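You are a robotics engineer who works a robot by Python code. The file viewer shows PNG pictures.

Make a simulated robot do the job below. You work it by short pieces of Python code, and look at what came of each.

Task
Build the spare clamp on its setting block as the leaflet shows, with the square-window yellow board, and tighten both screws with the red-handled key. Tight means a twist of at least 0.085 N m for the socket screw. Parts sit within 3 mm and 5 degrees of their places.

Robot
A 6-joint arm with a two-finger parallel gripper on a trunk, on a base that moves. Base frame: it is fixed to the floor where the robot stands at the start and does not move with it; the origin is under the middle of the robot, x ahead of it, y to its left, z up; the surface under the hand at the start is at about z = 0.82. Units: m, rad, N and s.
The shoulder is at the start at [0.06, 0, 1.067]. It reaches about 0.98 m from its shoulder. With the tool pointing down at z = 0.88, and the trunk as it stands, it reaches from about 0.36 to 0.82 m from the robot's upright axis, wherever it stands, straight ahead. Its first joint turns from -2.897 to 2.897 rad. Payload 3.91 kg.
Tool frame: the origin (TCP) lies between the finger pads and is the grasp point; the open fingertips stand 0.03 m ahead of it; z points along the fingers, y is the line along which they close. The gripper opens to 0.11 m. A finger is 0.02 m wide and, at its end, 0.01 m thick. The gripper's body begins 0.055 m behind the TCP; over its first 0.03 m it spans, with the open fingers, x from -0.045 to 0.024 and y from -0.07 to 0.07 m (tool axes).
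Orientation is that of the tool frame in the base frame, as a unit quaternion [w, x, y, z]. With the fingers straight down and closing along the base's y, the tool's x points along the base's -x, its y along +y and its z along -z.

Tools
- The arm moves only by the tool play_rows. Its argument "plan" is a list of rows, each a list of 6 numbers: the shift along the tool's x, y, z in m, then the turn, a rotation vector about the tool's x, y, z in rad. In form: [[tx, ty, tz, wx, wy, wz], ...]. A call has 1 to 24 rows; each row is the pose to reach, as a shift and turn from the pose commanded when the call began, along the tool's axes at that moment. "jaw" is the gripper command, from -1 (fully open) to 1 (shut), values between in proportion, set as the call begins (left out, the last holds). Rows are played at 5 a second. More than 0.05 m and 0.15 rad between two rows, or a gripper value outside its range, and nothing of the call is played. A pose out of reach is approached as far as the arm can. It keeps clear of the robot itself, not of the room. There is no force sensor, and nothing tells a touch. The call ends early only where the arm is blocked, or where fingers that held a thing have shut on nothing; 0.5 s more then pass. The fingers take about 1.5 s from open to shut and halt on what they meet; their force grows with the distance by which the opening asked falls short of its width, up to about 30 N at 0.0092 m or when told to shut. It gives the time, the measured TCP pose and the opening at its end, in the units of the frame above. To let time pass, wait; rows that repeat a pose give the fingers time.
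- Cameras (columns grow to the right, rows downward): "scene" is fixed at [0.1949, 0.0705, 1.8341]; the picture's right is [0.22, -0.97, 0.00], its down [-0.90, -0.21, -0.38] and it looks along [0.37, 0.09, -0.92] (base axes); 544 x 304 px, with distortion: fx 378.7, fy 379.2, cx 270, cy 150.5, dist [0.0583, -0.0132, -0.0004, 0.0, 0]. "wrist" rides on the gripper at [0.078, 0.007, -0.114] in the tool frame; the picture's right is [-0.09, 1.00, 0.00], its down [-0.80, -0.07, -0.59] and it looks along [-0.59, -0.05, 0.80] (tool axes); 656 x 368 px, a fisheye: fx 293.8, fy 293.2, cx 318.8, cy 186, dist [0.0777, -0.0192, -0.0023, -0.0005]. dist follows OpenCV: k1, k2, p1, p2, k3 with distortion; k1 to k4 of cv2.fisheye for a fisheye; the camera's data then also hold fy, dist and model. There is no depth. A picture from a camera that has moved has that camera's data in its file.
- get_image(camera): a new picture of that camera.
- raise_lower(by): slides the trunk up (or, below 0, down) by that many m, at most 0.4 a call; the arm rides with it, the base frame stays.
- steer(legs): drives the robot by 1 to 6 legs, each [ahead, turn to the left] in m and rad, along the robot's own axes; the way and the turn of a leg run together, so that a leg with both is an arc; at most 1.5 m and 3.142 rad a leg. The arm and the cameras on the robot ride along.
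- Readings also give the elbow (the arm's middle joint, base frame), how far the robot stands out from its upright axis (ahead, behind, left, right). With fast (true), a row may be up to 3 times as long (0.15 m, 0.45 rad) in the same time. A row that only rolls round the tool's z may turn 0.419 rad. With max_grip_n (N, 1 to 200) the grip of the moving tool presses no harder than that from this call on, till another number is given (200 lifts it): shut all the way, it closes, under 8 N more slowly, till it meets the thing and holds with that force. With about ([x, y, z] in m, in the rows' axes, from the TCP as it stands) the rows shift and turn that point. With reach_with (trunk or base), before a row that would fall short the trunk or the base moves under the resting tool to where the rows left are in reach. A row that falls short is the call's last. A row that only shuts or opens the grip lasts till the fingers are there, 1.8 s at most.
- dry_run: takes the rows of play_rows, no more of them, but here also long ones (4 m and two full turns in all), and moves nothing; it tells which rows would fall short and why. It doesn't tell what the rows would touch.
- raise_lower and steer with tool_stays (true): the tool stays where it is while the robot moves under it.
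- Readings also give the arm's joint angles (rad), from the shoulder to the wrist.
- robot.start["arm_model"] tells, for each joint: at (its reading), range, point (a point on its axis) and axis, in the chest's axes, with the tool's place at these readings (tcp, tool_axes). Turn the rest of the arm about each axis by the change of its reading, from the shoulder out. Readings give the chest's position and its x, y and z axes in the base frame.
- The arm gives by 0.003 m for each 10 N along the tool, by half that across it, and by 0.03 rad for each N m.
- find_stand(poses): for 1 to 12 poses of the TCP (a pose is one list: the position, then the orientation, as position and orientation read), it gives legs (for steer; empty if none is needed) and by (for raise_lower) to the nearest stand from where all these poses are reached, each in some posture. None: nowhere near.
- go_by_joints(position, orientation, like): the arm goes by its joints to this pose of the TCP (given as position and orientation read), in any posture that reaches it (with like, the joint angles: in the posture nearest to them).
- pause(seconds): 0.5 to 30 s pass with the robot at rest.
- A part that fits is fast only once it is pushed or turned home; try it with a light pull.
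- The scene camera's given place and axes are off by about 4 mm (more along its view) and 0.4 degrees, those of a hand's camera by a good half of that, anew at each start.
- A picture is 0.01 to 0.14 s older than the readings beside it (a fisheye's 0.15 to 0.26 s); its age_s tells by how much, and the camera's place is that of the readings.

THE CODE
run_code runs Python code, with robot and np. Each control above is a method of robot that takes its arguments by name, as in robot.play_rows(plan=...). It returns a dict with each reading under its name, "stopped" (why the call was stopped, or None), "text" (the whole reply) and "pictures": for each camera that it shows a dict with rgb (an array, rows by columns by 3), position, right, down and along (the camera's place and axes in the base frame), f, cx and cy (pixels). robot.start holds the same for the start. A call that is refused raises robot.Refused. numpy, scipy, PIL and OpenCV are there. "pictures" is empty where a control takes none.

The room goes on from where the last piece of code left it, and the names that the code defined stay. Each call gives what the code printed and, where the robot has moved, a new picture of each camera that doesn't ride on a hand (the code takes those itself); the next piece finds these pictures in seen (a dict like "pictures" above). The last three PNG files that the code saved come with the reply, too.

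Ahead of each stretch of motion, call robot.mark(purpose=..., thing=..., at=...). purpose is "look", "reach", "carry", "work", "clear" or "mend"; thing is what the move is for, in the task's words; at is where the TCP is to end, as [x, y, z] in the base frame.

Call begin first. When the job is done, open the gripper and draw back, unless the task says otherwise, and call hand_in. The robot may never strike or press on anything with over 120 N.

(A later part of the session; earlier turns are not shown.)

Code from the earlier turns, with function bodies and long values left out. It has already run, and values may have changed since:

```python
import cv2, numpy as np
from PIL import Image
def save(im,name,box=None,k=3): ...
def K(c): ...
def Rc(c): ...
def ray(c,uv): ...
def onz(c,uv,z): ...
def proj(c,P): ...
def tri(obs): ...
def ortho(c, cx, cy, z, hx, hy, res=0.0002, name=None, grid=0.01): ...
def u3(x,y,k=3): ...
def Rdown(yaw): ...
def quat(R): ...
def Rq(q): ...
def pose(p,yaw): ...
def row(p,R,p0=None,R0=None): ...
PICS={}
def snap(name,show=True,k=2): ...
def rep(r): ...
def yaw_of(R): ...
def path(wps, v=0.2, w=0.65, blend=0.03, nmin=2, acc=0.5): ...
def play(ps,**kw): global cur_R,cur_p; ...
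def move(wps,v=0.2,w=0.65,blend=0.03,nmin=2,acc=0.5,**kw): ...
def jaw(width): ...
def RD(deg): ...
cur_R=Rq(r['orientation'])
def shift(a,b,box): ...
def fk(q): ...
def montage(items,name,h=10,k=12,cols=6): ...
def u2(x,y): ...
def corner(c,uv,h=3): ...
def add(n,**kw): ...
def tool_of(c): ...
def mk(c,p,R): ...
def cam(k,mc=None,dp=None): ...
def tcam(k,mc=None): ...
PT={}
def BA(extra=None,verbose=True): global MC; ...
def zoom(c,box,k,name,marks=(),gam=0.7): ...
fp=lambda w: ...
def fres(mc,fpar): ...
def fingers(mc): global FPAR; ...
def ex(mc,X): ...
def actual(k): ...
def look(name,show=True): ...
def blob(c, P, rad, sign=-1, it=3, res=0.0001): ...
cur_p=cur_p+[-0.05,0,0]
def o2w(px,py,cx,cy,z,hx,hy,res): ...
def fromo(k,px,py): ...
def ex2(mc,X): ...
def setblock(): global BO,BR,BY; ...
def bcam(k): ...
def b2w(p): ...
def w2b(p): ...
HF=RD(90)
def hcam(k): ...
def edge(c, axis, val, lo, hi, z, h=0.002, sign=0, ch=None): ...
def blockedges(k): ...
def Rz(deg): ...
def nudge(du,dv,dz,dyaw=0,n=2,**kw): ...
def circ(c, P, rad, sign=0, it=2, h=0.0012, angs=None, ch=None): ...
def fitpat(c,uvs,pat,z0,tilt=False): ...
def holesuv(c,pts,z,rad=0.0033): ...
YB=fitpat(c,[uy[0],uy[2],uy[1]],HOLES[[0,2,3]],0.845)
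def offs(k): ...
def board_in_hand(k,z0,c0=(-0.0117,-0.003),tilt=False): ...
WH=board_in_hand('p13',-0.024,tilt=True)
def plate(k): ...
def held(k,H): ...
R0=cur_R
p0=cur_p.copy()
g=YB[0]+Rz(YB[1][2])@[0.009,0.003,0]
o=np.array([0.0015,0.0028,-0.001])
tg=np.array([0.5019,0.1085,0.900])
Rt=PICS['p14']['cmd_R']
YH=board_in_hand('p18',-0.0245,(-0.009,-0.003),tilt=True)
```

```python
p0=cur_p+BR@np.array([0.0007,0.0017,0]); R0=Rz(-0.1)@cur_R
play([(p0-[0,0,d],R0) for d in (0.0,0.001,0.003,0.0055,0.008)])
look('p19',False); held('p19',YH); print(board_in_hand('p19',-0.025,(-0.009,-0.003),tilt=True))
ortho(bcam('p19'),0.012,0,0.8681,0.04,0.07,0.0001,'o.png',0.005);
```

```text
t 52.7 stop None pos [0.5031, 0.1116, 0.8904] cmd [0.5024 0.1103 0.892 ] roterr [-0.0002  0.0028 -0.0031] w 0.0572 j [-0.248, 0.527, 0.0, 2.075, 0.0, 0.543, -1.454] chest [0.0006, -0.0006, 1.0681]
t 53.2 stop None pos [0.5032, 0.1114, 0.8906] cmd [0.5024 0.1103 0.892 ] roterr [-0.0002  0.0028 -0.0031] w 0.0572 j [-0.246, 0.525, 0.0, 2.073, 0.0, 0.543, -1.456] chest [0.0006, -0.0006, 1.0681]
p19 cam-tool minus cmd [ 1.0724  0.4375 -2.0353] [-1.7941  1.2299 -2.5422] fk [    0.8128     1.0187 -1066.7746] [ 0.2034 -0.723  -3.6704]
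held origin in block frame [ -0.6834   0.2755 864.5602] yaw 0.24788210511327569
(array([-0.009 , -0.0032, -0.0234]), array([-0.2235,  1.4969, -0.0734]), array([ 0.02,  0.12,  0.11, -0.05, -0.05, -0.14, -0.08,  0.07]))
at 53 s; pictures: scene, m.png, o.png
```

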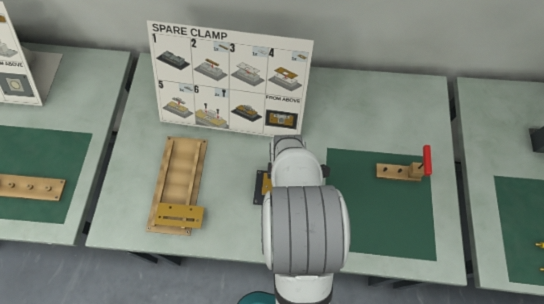

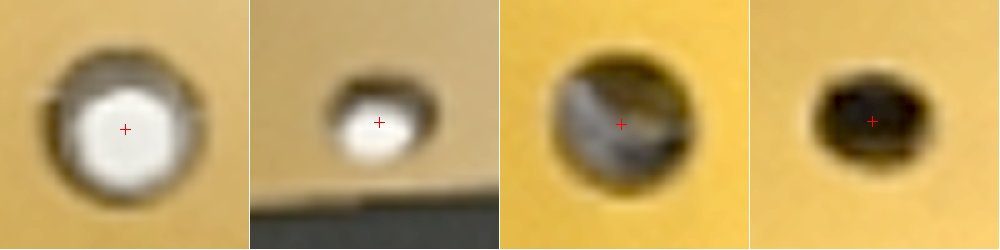

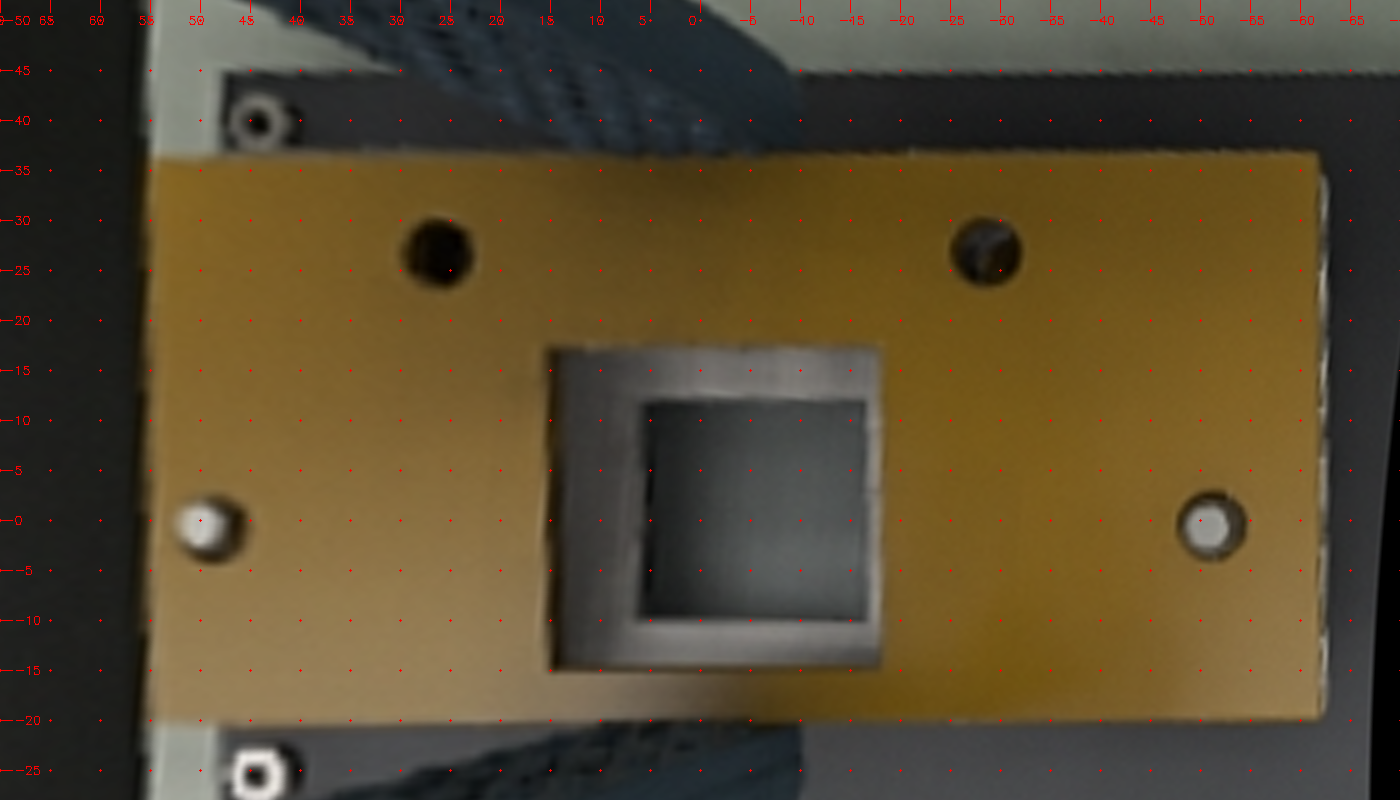

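```python
p0=cur_p.copy(); R0=Rz(-0.1)@cur_R
play([(p0-[0,0,d],R0) for d in (0.002,0.0035,0.004)])
robot.mark(purpose='clear',thing='square-window yellow board',at=[0.503,0.11,0.925])
play([(cur_p,cur_R)],jaw=jaw(0.072))
move([(cur_p+[0,0,0.022],cur_R),(cur_p+[-0.002,-0.010,0.042],cur_R)],v=0.12)
look('p20',False); plate('p20')
ortho(bcam('p20'),0.012,0,0.861,0.04,0.07,0.0001,'o.png',0.005);
sc=(PT['sad1']+PT['sad2'])/2; d=PT['sad2']-PT['sad1']; sy=np.degrees(np.arctan2(-d[0],d[1])); print(sc,sy)
robot.mark(purpose='reach',thing='silver saddle',at=[float(sc[0]),float(sc[1]),0.857])
move([((sc[0]+0.005,sc[1]+0.005,0.922),RD(90+sy)),((sc[0]-0.001,sc[1]-0.001,0.888),RD(90+sy))],v=0.16,jaw=jaw(0.04))
look('p21')
ortho(hcam('p21'),0,0,-0.058,0.025,0.06,0.0001,'o2.png',0.005);
```

```text
t 54.0 stop None pos [0.5034, 0.1119, 0.8867] cmd [0.5024 0.1103 0.888 ] roterr [-0.0002  0.0028 -0.0013] w 0.0572 j [-0.246, 0.534, 0.0, 2.073, 0.0, 0.538, -1.456] chest [0.0004, -0.0007, 1.0682]
t 54.7 stop None pos [0.5035, 0.1119, 0.8863] cmd [0.5024 0.1103 0.888 ] roterr [-0.0002  0.0028 -0.0013] w 0.0722 j [-0.246, 0.534, 0.0, 2.072, 0.0, 0.538, -1.456] chest [0.0006, -0.0006, 1.0681]
t 55.8 stop None pos [0.5015, 0.1011, 0.9308] cmd [0.5004 0.1003 0.93  ] roterr [-0.0002  0.0028 -0.0013] w 0.0722 j [-0.227, 0.438, 0.0, 2.073, 0.002, 0.63, -1.477] chest [0.0006, -0.0006, 1.0681]
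t 56.3 stop None pos [0.5016, 0.1011, 0.9305] cmd [0.5004 0.1003 0.93  ] roterr [-0.0002  0.0028 -0.0013] w 0.0722 j [-0.227, 0.44, 0.0, 2.073, 0.0, 0.632, -1.475] chest [0.0006, -0.0006, 1.0681]
p20 cam-tool minus cmd [2.0696 0.9695 0.327 ] [ 0.232   2.4372 -1.2331] fk [   -0.0437     1.4523 -1066.0903] [-0.7053  3.1714 -1.9144]
p20 back [np.float64(52.95), np.float64(53.9), np.float64(53.0), np.float64(54.2)] front [np.float64(-40.4), np.float64(-40.25), np.float64(-40.2)] far 84.75 end -60.7 chan 14.2
[ 0.3801 -0.0093  0.8287] -14.272656922040959
t 58.7 stop None pos [0.3798, -0.0085, 0.8877] cmd [ 0.3791 -0.0103  0.888 ] roterr [-0.0016 -0.0012 -0.0019] w 0.0394 j [0.023, 0.332, 0.0, 2.485, -0.005, 0.323, -1.337] chest [0.0004, -0.0006, 1.0681]
t 59.2 stop None pos [0.3798, -0.0085, 0.8877] cmd [ 0.3791 -0.0103  0.888 ] roterr [-0.0016 -0.0012 -0.0019] w 0.0394 j [0.023, 0.332, 0.0, 2.485, -0.005, 0.323, -1.337] chest [0.0005, -0.0007, 1.0681]
p21 cam-tool minus cmd [2.9312 3.161  0.6324] [-0.3149 -2.1339 -3.8405] fk [    1.0171     2.5882 -1065.6646] [-1.6005 -1.7235 -3.1304]
at 59 s; pictures: scene, o.png, p21.png, o2.png
```

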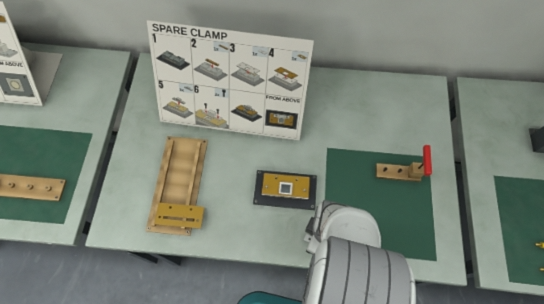

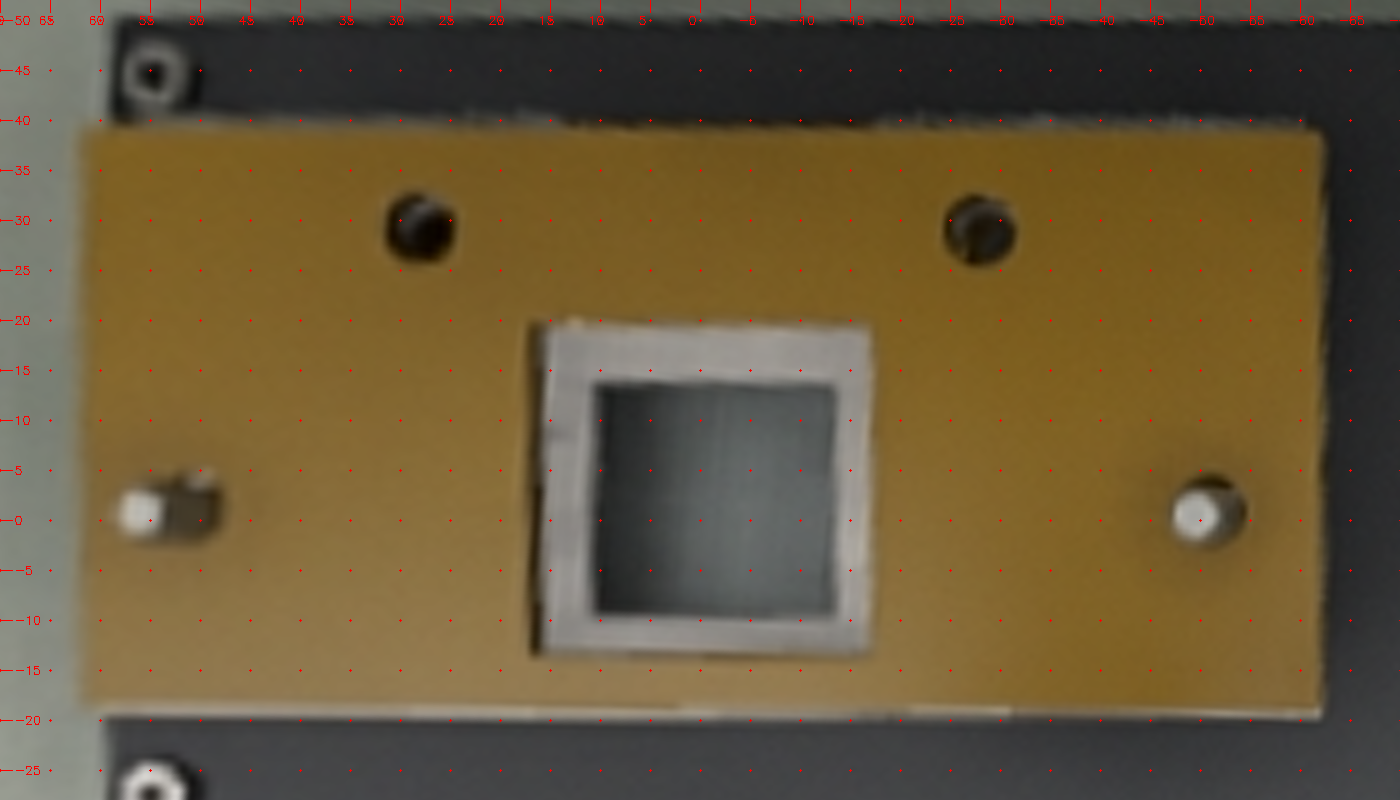

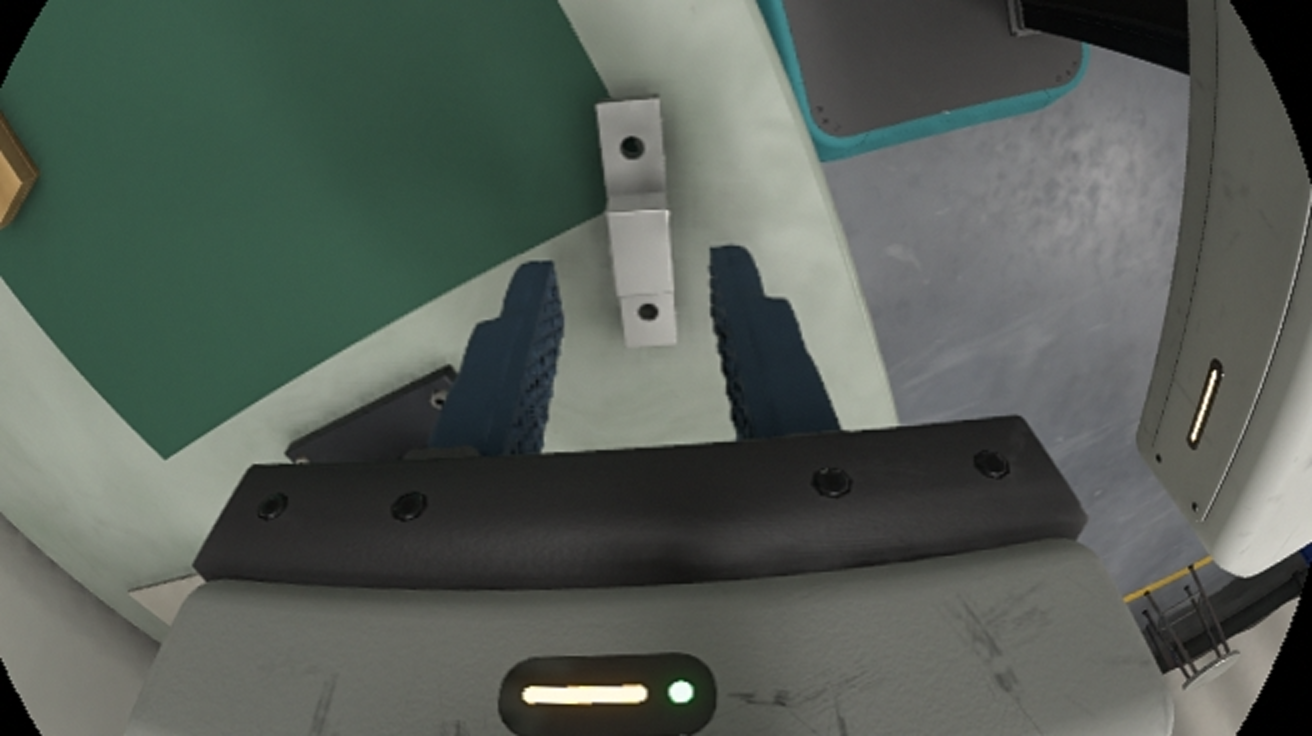

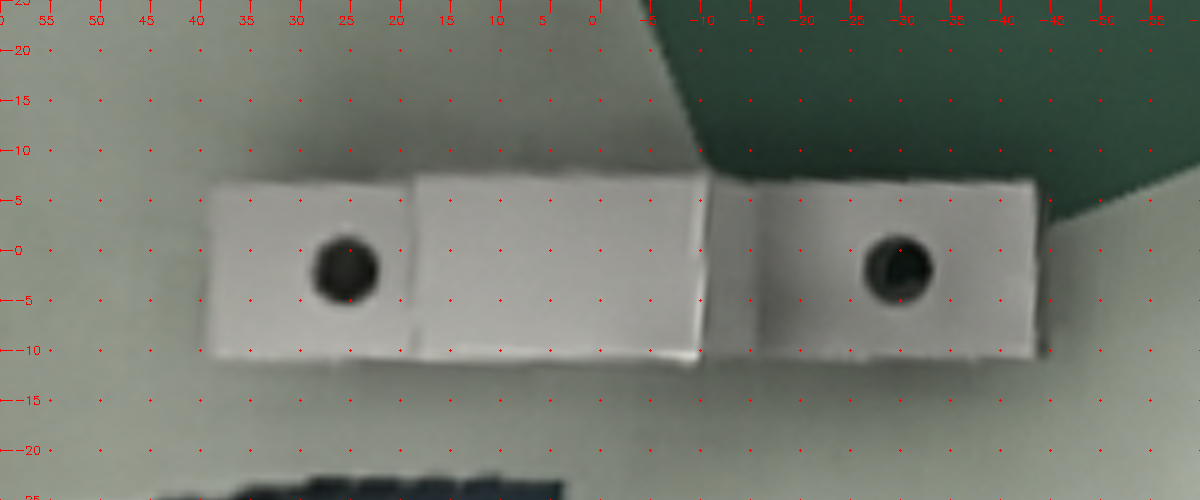

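```python
def hand2w(d): return cur_R@HF.T@np.array(d,float)
move([(cur_p+hand2w((-0.0018,-0.001,-0.031)),cur_R)],v=0.07,jaw=jaw(0.03))
play([(cur_p,cur_R)],jaw=1,max_grip_n=15)
robot.mark(purpose='carry',thing='silver saddle',at=[float(v) for v in b2w((0.028,0,0.898))])
tg=b2w((0.0282,0,0.905))-[0.002,0.0005,0]; Rt=RD(90+BY+0.2)
move([(cur_p+[0.004,0,0.07],cur_R),(tg+[0,0,0.024],Rt),(tg,Rt)],v=0.16,blend=0.03)
look('p22'); plate('p22')
SP=np.array([(0,-0.028,0),(0,0.028,0)])
def saddle_in(c,P0):
    uv=[]
    for h in SP:
        P,_=blob(c,h+P0,0.0034,it=2); P,d=circ(c,P,0.0034,1); uv.append(proj(c,P)[0]); print(P*1000,d*1000)
    return fitpat(c,uv,SP,P0[2])
SH=saddle_in(hcam('p22'),np.array([0,0,-0.029])); print(SH); held('p22',SH)
def pins(k):
    out=[circ(bcam(k),blob(bcam(k),(0,s*0.0508,0.8681),0.002,1)[0],0.002,-1,h=0.0006) for s in (-1,1)]
    print(k,'pins',[(np.round(p*1000,2),round(d*1000,2)) for p,d in out]); return out
pins('p22'); pins('p20')
ortho(bcam('p22'),0.012,0,0.861,0.04,0.07,0.0001,'o.png',0.005);
```

```text
t 60.6 stop None pos [0.3771, -0.0097, 0.8571] cmd [ 0.3771 -0.0108  0.857 ] roterr [-0.0016 -0.0012 -0.0019] w 0.0303 j [0.024, 0.426, 0.0, 2.496, -0.009, 0.218, -1.337] chest [0.0005, -0.0006, 1.0682]
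t 61.8 stop None pos [0.3773, -0.0097, 0.8566] cmd [ 0.3771 -0.0108  0.857 ] roterr [-0.0016 -0.0012 -0.0019] w 0.0177 j [0.024, 0.428, 0.0, 2.496, -0.009, 0.218, -1.335] chest [0.0005, -0.0007, 1.0682]
t 64.7 stop None pos [0.5228, 0.1111, 0.9036] cmd [0.5216 0.1096 0.905 ] roterr [-0.0015  0.0013  0.0015] w 0.0177 j [-0.237, 0.529, 0.0, 2.011, -0.005, 0.602, -1.464] chest [0.0006, -0.0007, 1.0681]
t 65.2 stop None pos [0.5231, 0.1112, 0.904] cmd [0.5216 0.1096 0.905 ] roterr [-0.0043  0.0011  0.0015] w 0.0177 j [-0.237, 0.529, 0.0, 2.011, -0.005, 0.604, -1.463] chest [0.0006, -0.0006, 1.0681]
p22 cam-tool minus cmd [ 1.6304  2.0774 -0.9344] [-1.7043 -0.4463 -0.9039] fk [   -0.2579     1.2067 -1067.2345] [-3.261   1.5206  0.2009]
p22 back [np.float64(51.55), np.float64(51.8), np.float64(51.9), np.float64(57.1)] front [np.float64(-40.6), np.float64(-40.5), np.float64(-40.4)] far 85.75 end -60.1 chan 14.9
[ -0.0325 -27.8302 -29.    ] 6.829975245699745
[  0.0119  28.4702 -29.    ] 6.82211428777086
(array([-0.    , -0.0001, -0.0283]), array([-0.    , -0.    , -0.0452]), array([ 0., -0.,  0., -0.]))
held origin in block frame [ 27.9938   1.4853 875.8058] yaw 0.10304405903586225
p22 pins [(array([ -0.06, -49.3 , 868.1 ]), np.float64(4.05)), (array([  0.59,  54.6 , 868.1 ]), np.float64(3.07))]
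p20 pins [(array([  0.47, -50.73, 868.1 ]), np.float64(4.23)), (array([  0.74,  50.54, 868.1 ]), np.float64(3.92))]
at 65 s; pictures: scene, p22.png, o.png
```

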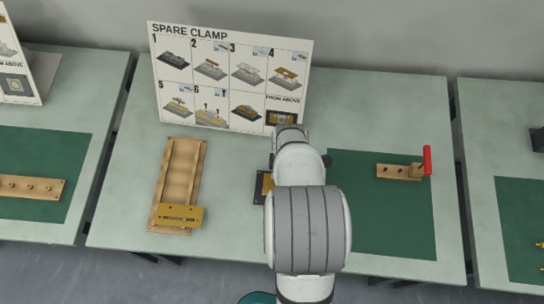

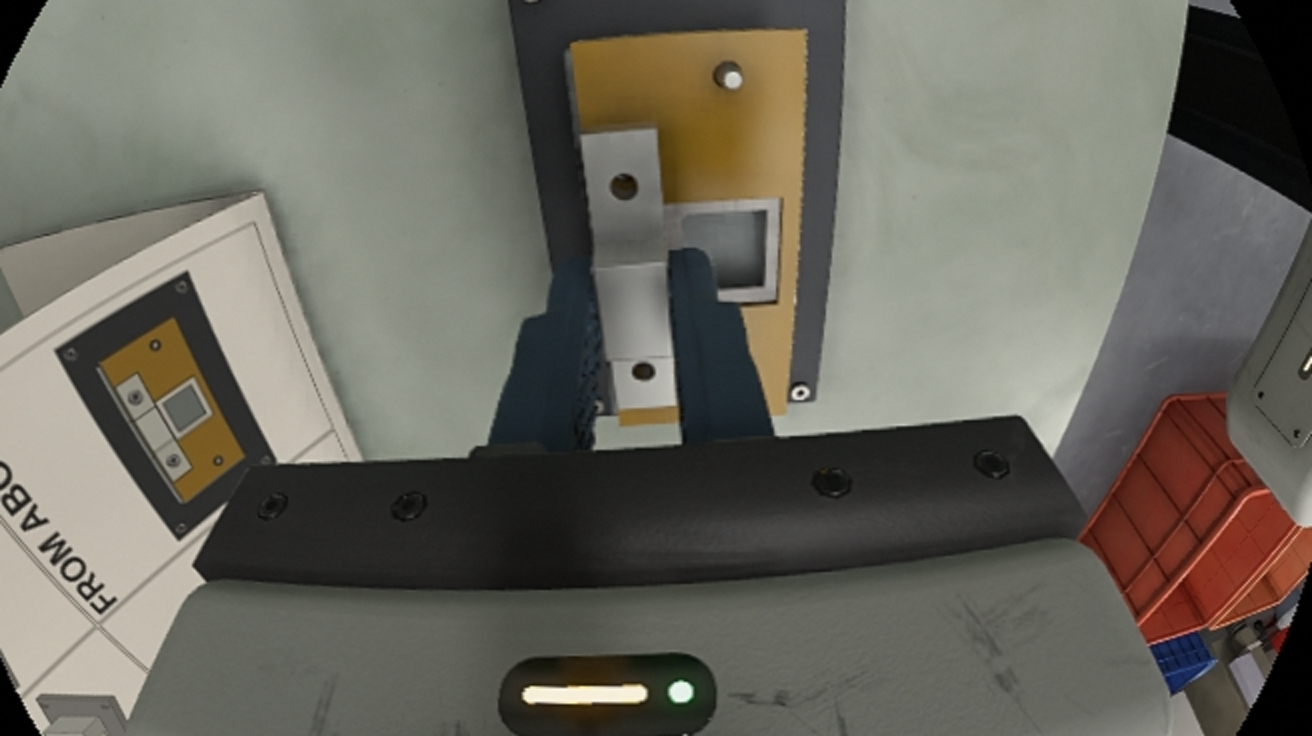

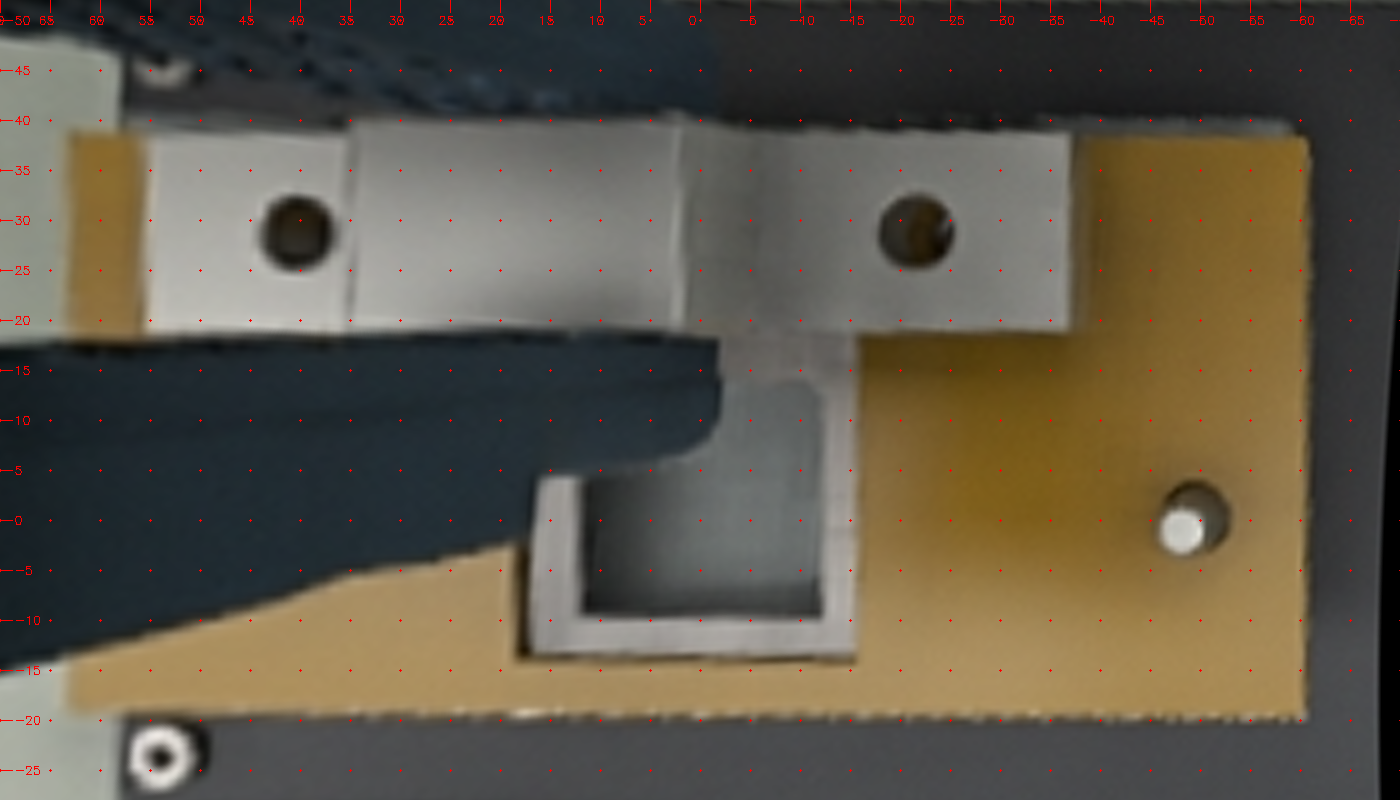

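```python
nudge(0.1,-0.1,-5.8,-0.2,n=3)
look('p23',False); plate('p23'); SH2=saddle_in(hcam('p23'),np.array([0,0,-0.0283])); print(SH2); held('p23',SH); pins('p23')
ortho(bcam('p23'),0.012,0,0.861,0.04,0.07,0.0001,'o.png',0.005);
```

```text
t 66.2 stop None pos [0.5229, 0.1104, 0.8984] cmd [0.5217 0.1096 0.8992] roterr [-0.0028 -0.0002 -0.0063] w 0.0177 j [-0.237, 0.539, 0.0, 2.012, -0.005, 0.592, -1.454] chest [0.0006, -0.0006, 1.0681]
t 66.7 stop None pos [0.5229, 0.1104, 0.8985] cmd [0.5217 0.1096 0.8992] roterr [-0.0043  0.0011 -0.0063] w 0.0177 j [-0.237, 0.539, 0.0, 2.012, -0.005, 0.592, -1.454] chest [0.0006, -0.0006, 1.0681]
p23 cam-tool minus cmd [ 0.7402  0.586  -0.7046] [-2.6278  0.0258 -6.0803] fk [   -0.0606     1.3776 -1066.4254] [-2.9808  0.5518 -5.2775]
p23 back [np.float64(57.35), np.float64(57.3), np.float64(57.35), np.float64(53.15)] front [np.float64(-41.4), np.float64(-41.3), np.float64(-41.2)] far 84.15 end -58.3 chan 15.9
[ -0.0867 -28.0306 -28.3   ] 6.779973588923613
[  0.004   27.9278 -28.3   ] 6.705855358474892
(array([-0.    ,  0.    , -0.0284]), array([-0.    , -0.    , -0.0928]), array([ 0.,  0.,  0., -0.]))
held origin in block frame [ 27.0009  -0.0024 870.2357] yaw -0.3935064827872069
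code11:15: RuntimeWarning: divide by zero encountered in divide
  wgt=np.clip(((im-bg)/(fg-bg)-0.3)/0.4,0,1)*(r<rad*1.5)
code11:15: RuntimeWarning: invalid value encountered in divide
  wgt=np.clip(((im-bg)/(fg-bg)-0.3)/0.4,0,1)*(r<rad*1.5)
Traceback (most recent call last):
  File "code31", line 3, in <module>
    look('p23',False); plate('p23'); SH2=saddle_in(hcam('p23'),np.array([0,0,-0.0283])); print(SH2); held('p23',SH); pins('p23')
                                                                                                                     ~~~~^^^^^^^
  File "code30", line 17, in pins
    out=[circ(bcam(k),blob(bcam(k),(0,s*0.0508,0.8681),0.002,1)[0],0.002,-1,h=0.0006) for s in (-1,1)]
         ~~~~^^^^^^^^^^^^^^^^^^^^^^^^^^^^^^^^^^^^^^^^^^^^^^^^^^^^^^^^^^^^^^^^^^^^^^^^
  File "code20", line 12, in circ
    s=least_squares(lambda q:(np.hypot(x-q[0],y-q[1])-q[2])*1e4,[P[0],P[1],rad],loss='cauchy',x_scale=1e-3); P[:2]=s.x[:2]; rad=s.x[2]
ValueError: Initial guess is outside of provided bounds
at 67 s; pictures: scene
```

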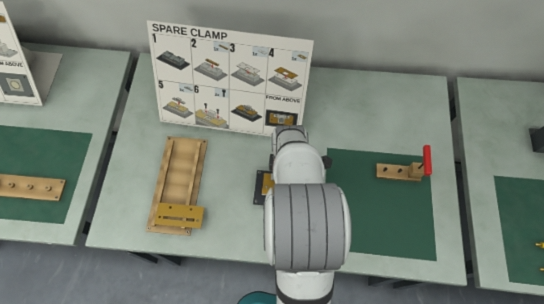

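```python
def pin(k):
    p,d=circ(bcam(k),blob(bcam(k),(0,-0.0508,0.8681),0.002,1)[0],0.002,-1,h=0.0006); o=p-[0,-0.0508,0.8681]; print(k,'block origin seen at',o*1000,round(d*1000,2)); return o
pin('p23')
ortho(bcam('p23'),0.012,0,0.861,0.04,0.07,0.0001,'o.png',0.005);
```

```text
p23 block origin seen at [-0.8644 -0.0805  0.    ] 3.98
at 67 s; pictures: o.png
```

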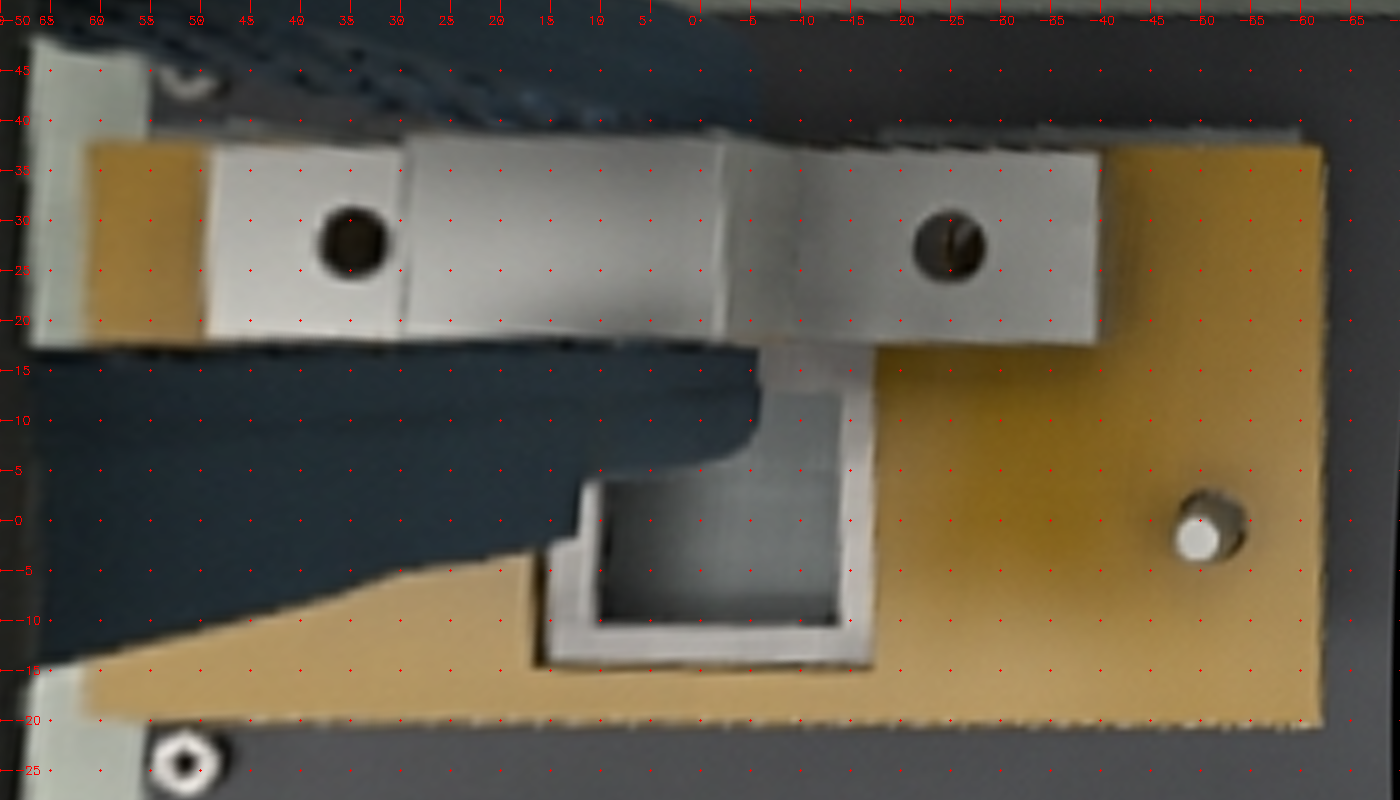

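```python
nudge(0.25,0,-2.0,0.1,n=2)
robot.mark(purpose='clear',thing='silver saddle',at=[0.527,0.095,0.94])
play([(cur_p,cur_R)],jaw=jaw(0.032))
move([(cur_p+[0,0,0.026],cur_R),(cur_p+[0.003,-0.012,0.042],cur_R)],v=0.12,blend=0.008)
look('p24',False); plate('p24'); pin('p24')
print(saddle_in(bcam('p24'),np.array([0.028,0,0.869])))
ortho(bcam('p24'),0.012,0,0.869,0.04,0.07,0.0001,'o.png',0.005);
zoom(PICS['p2'],(220,0,380,100),8,'z.png'); zoom(PICS['p1'],(335,135,435,230),10,'z2.png')
```

```text
t 67.3 stop None pos [0.5226, 0.1112, 0.8974] cmd [0.522  0.1096 0.8972] roterr [-0.0013 -0.0015 -0.0052] w 0.0177 j [-0.237, 0.541, 0.0, 2.012, -0.005, 0.586, -1.456] chest [0.0006, -0.0006, 1.0682]
t 68.1 stop None pos [0.5226, 0.1112, 0.8971] cmd [0.522  0.1096 0.8972] roterr [ 0.0002 -0.0028 -0.0052] w 0.0312 j [-0.237, 0.541, 0.0, 2.014, -0.005, 0.585, -1.456] chest [0.0006, -0.0006, 1.0681]
t 69.2 stop None pos [0.5247, 0.0971, 0.938] cmd [0.525  0.0976 0.9392] roterr [ 0.0002 -0.0028 -0.0052] w 0.0312 j [-0.209, 0.463, 0.0, 2.0, -0.003, 0.677, -1.485] chest [0.0004, -0.0006, 1.0681]
t 69.7 stop None pos [0.5251, 0.0972, 0.9384] cmd [0.525  0.0976 0.9392] roterr [ 0.0002 -0.0028 -0.0052] w 0.0312 j [-0.209, 0.463, 0.0, 1.998, -0.003, 0.679, -1.484] chest [0.0006, -0.0007, 1.0682]
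p24 cam-tool minus cmd [ 1.2581  0.7101 -0.9677] [-2.0954 -1.4417 -6.5282] fk [   -0.3169     0.5825 -1066.8081] [-1.4381 -2.1041 -6.8293]
p24 back [np.float64(52.2), np.float64(51.85), np.float64(52.35), np.float64(54.15)] front [np.float64(-40.3), np.float64(-40.35), np.float64(-40.2)] far 80.85 end -60.25 chan 14.35
p24 block origin seen at [0.4212 0.8671 0.    ] 3.94
[ 28.1879 -26.8123 869.    ] 6.731506648797359
[ 28.4175  29.337  869.    ] 6.535170430688468
(array([0.0283, 0.001 , 0.8695]), array([ 0.    , -0.    , -0.2343]), array([ 0., -0.,  0.,  0.]))
at 70 s; pictures: scene, o.png, z.png, z2.png
```

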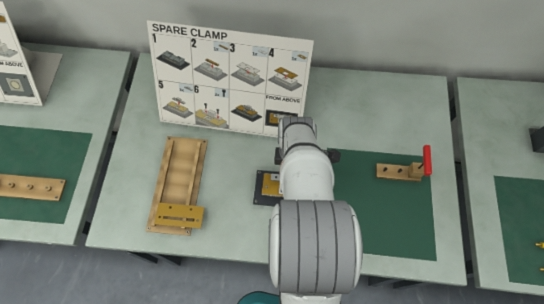

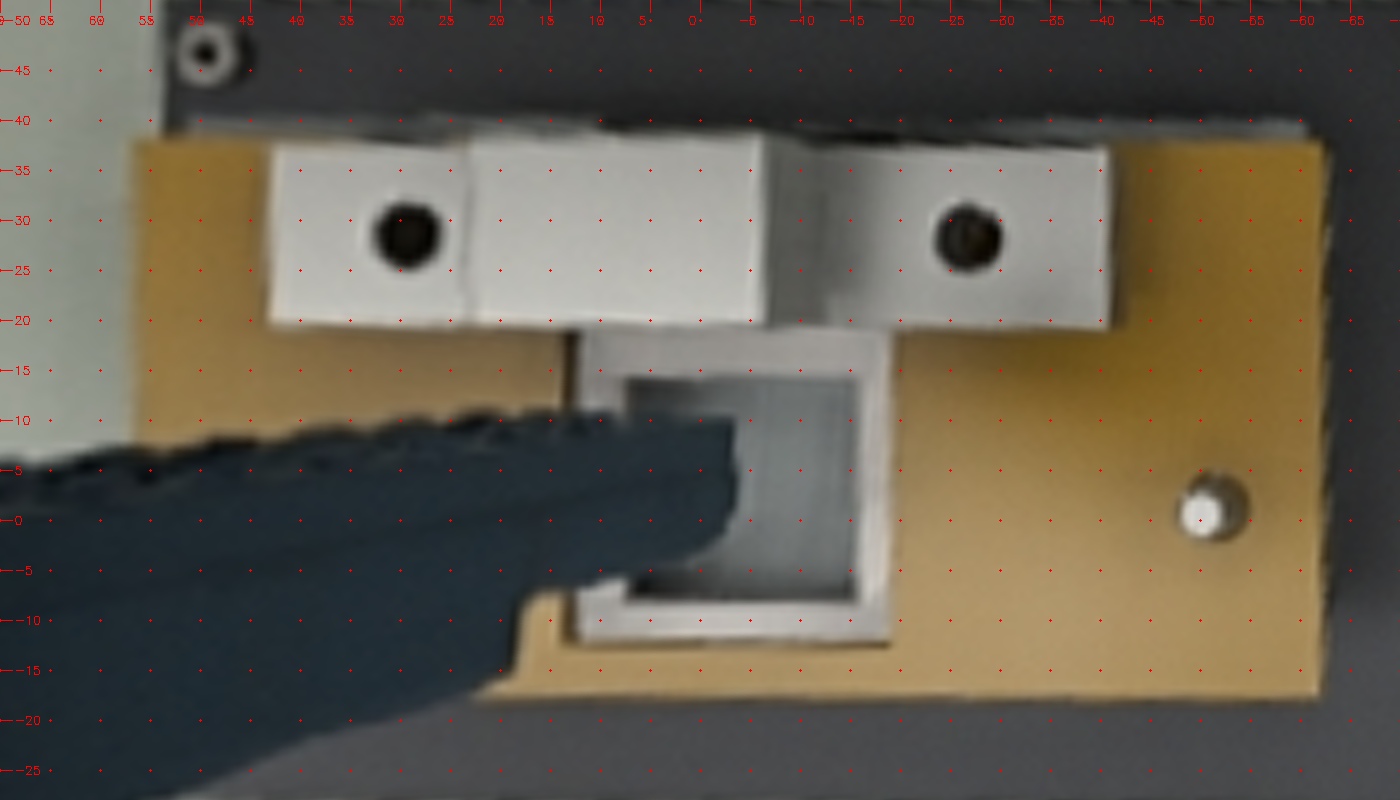

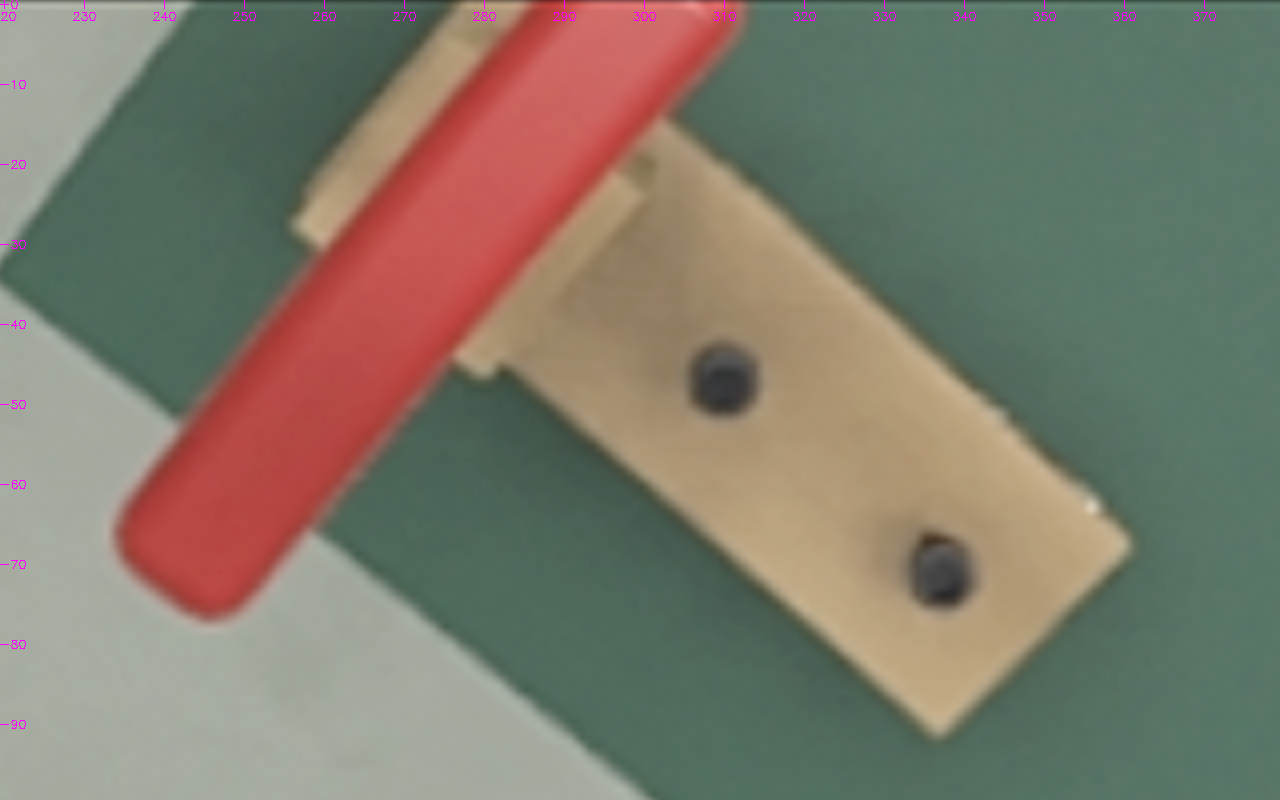

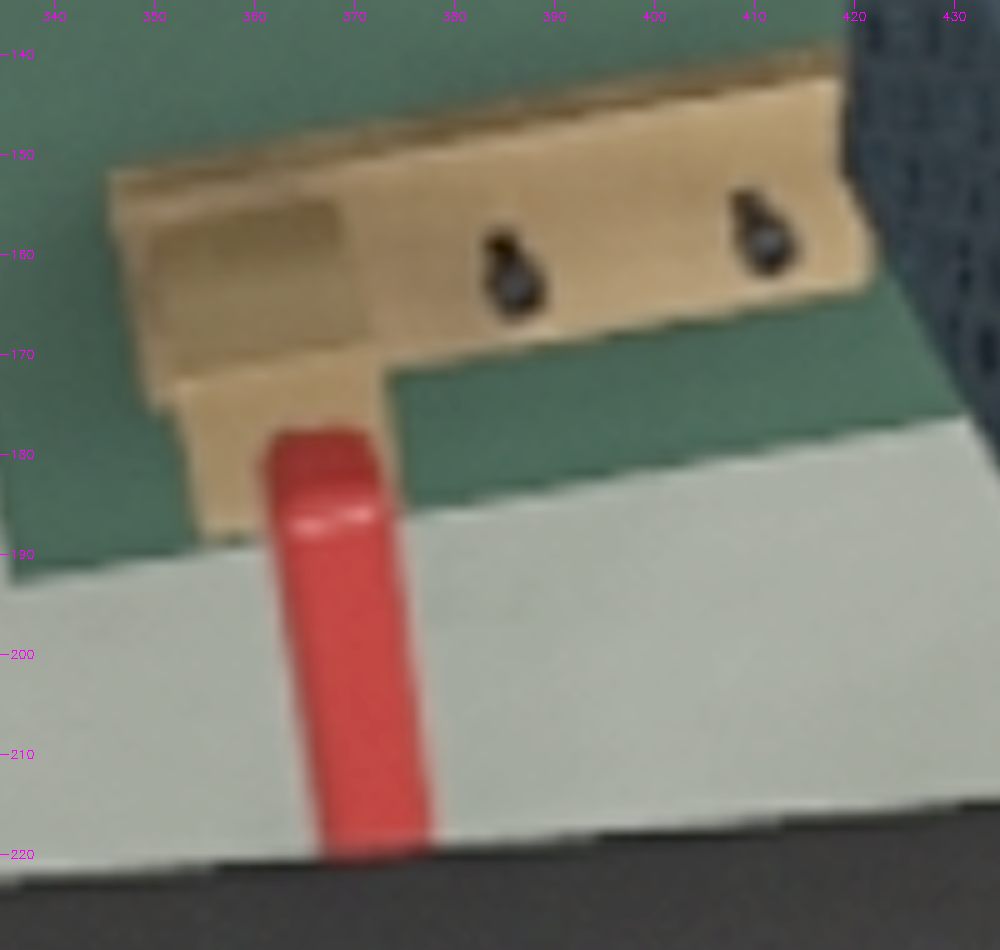

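```python
cS=cam('S')
print(tri([(cS,np.array((426.6,144.8))),(cam('p2'),np.array((239.3,72.3)))]))
print(tri([(cS,np.array((427.6,172.0))),(cam('p1'),np.array((368,186.))),(cam('p0'),np.array((366.6,216.)))]))
print(tri([(cS,np.array((418.3,167.8))),(cam('p0'),np.array((363.2,204.5)))]))
print('post corner',tri([(cS,np.array((412.5,161.8))),(cam('p2'),np.array((280.3,47.2))),(cam('p1'),np.array((375,186.)))]))
zoom(PICS['p3'],(540,0,610,85),12,'z.png'); zoom(PICS['p5'],(500,0,570,50),14,'z2.png')
# side view of screw 1
def side(c,P,name,hw=0.012,z0=-0.03,z1=0.008,res=0.00005,gam=0.6):
    d=np.array(P)-c['position']; d[2]=0; d/=np.linalg.norm(d); rgt=np.array([d[1],-d[0],0])
    zs=np.arange(z1,z0,-res); xs=np.arange(-hw,hw,res); Z,X=np.meshgrid(zs,xs,indexing='ij')
    uv=proj(c,(np.array(P)+X[...,None]*rgt+Z[...,None]*[0,0,1]).reshape(-1,3)).reshape(*Z.shape,2).astype(np.float32)
    im=cv2.remap(c['rgb'],uv[...,0],uv[...,1],cv2.INTER_CUBIC); im=(255*(im/255.)**gam).astype(np.uint8)
    for z in np.arange(np.ceil((P[2]+z0)*500),(P[2]+z1)*500)/500:
        r=int((P[2]+z1-z)/res); cv2.line(im,(0,r),(10,r),(255,0,0),1); cv2.putText(im,'%d'%round(z*1000),(12,r+4),0,0.4,(255,0,0),1); cv2.circle(im,(int(hw/res),r),1,(255,0,0),-1)
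    if name: Image.fromarray(im).save(name)
    return im
Image.fromarray(np.hstack([side(cam(k),PT['scr1'],None) for k in ('p3','p5','p0')])).save('sd.png')
```

```text
(array([ 0.6648, -0.2226,  0.9417]), [array([ 0.01, -0.03]), array([ 0.02, -0.05])])
(array([ 0.5928, -0.2312,  0.9397]), [array([ 0.23, -0.2 ]), array([-0.45, -0.31]), array([ 0.66, -0.15])])
(array([ 0.6278, -0.2284,  0.8749]), [array([ 0.15, -0.11]), array([ 0.15, -0.23])])
post corner (array([ 0.6403, -0.2112,  0.8783]), [array([ 0.17, -0.17]), array([0.27, 0.21]), array([-0.05, -0.3 ])])
at 70 s; pictures: z.png, z2.png, sd.png
```

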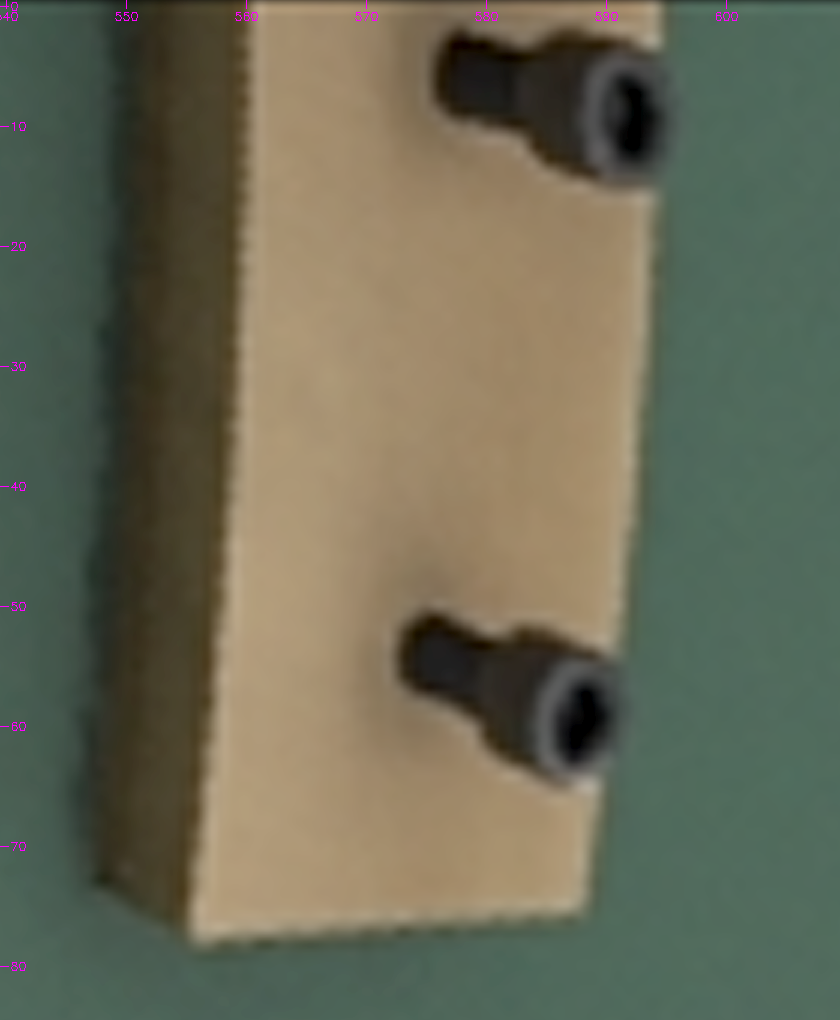

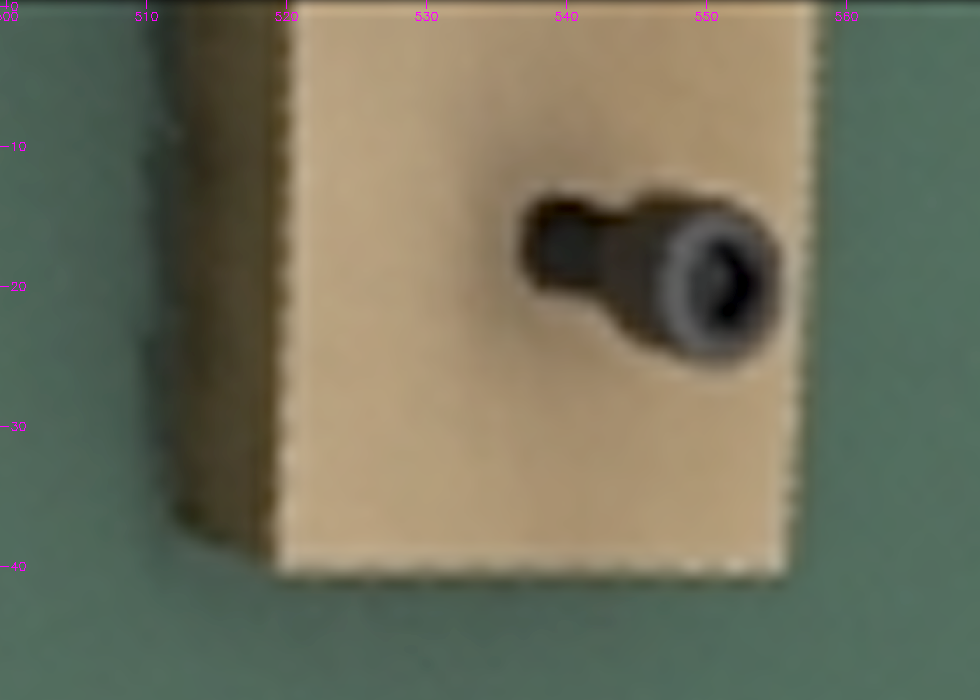

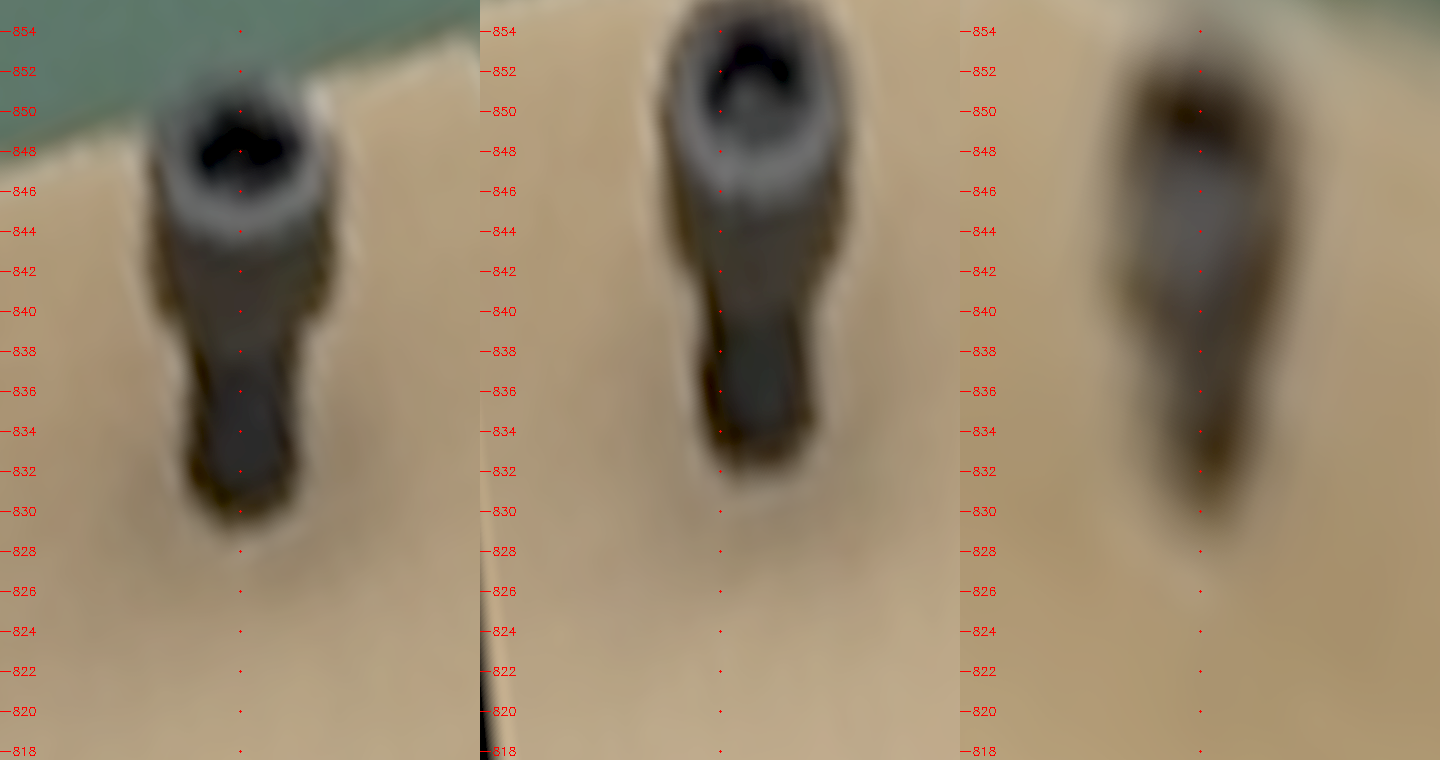

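```python
s1=PT['scr1'].copy()
robot.mark(purpose='reach',thing='first socket screw',at=[float(s1[0]),float(s1[1]),0.871])
Rs=RD(90+BY+0.1)
move([((s1[0]-0.004,s1[1]+0.006,0.935),Rs),((s1[0]-0.0015,s1[1]-0.001,0.893),Rs)],v=0.18,jaw=jaw(0.026))
look('p25')
print(actual('p25')[0])
ortho(hcam('p25'),0,0,0.848-actual('p25')[0][2],0.012,0.016,0.00003,'o.png',0.002);
```

```text
t 72.6 stop None pos [0.6167, -0.1476, 0.8938] cmd [ 0.6164 -0.1504  0.893 ] roterr [-0.0013 -0.0015 -0.0052] w 0.0265 j [0.258, 0.724, 0.0, 1.66, -0.003, 0.756, -1.953] chest [0.0006, -0.0007, 1.0681]
t 73.1 stop None pos [0.6167, -0.1475, 0.8938] cmd [ 0.6164 -0.1504  0.893 ] roterr [-0.0013 -0.0015 -0.0052] w 0.0265 j [0.258, 0.724, 0.0, 1.66, -0.003, 0.756, -1.953] chest [0.0006, -0.0007, 1.0681]
p25 cam-tool minus cmd [0.1437 3.3165 0.9494] [-1.8316 -2.5079 -4.4841] fk [   -0.2792     3.1668 -1066.0034] [-2.3507 -1.1973 -4.9709]
[ 0.6165 -0.1471  0.8939]
at 73 s; pictures: scene, p25.png, o.png
```

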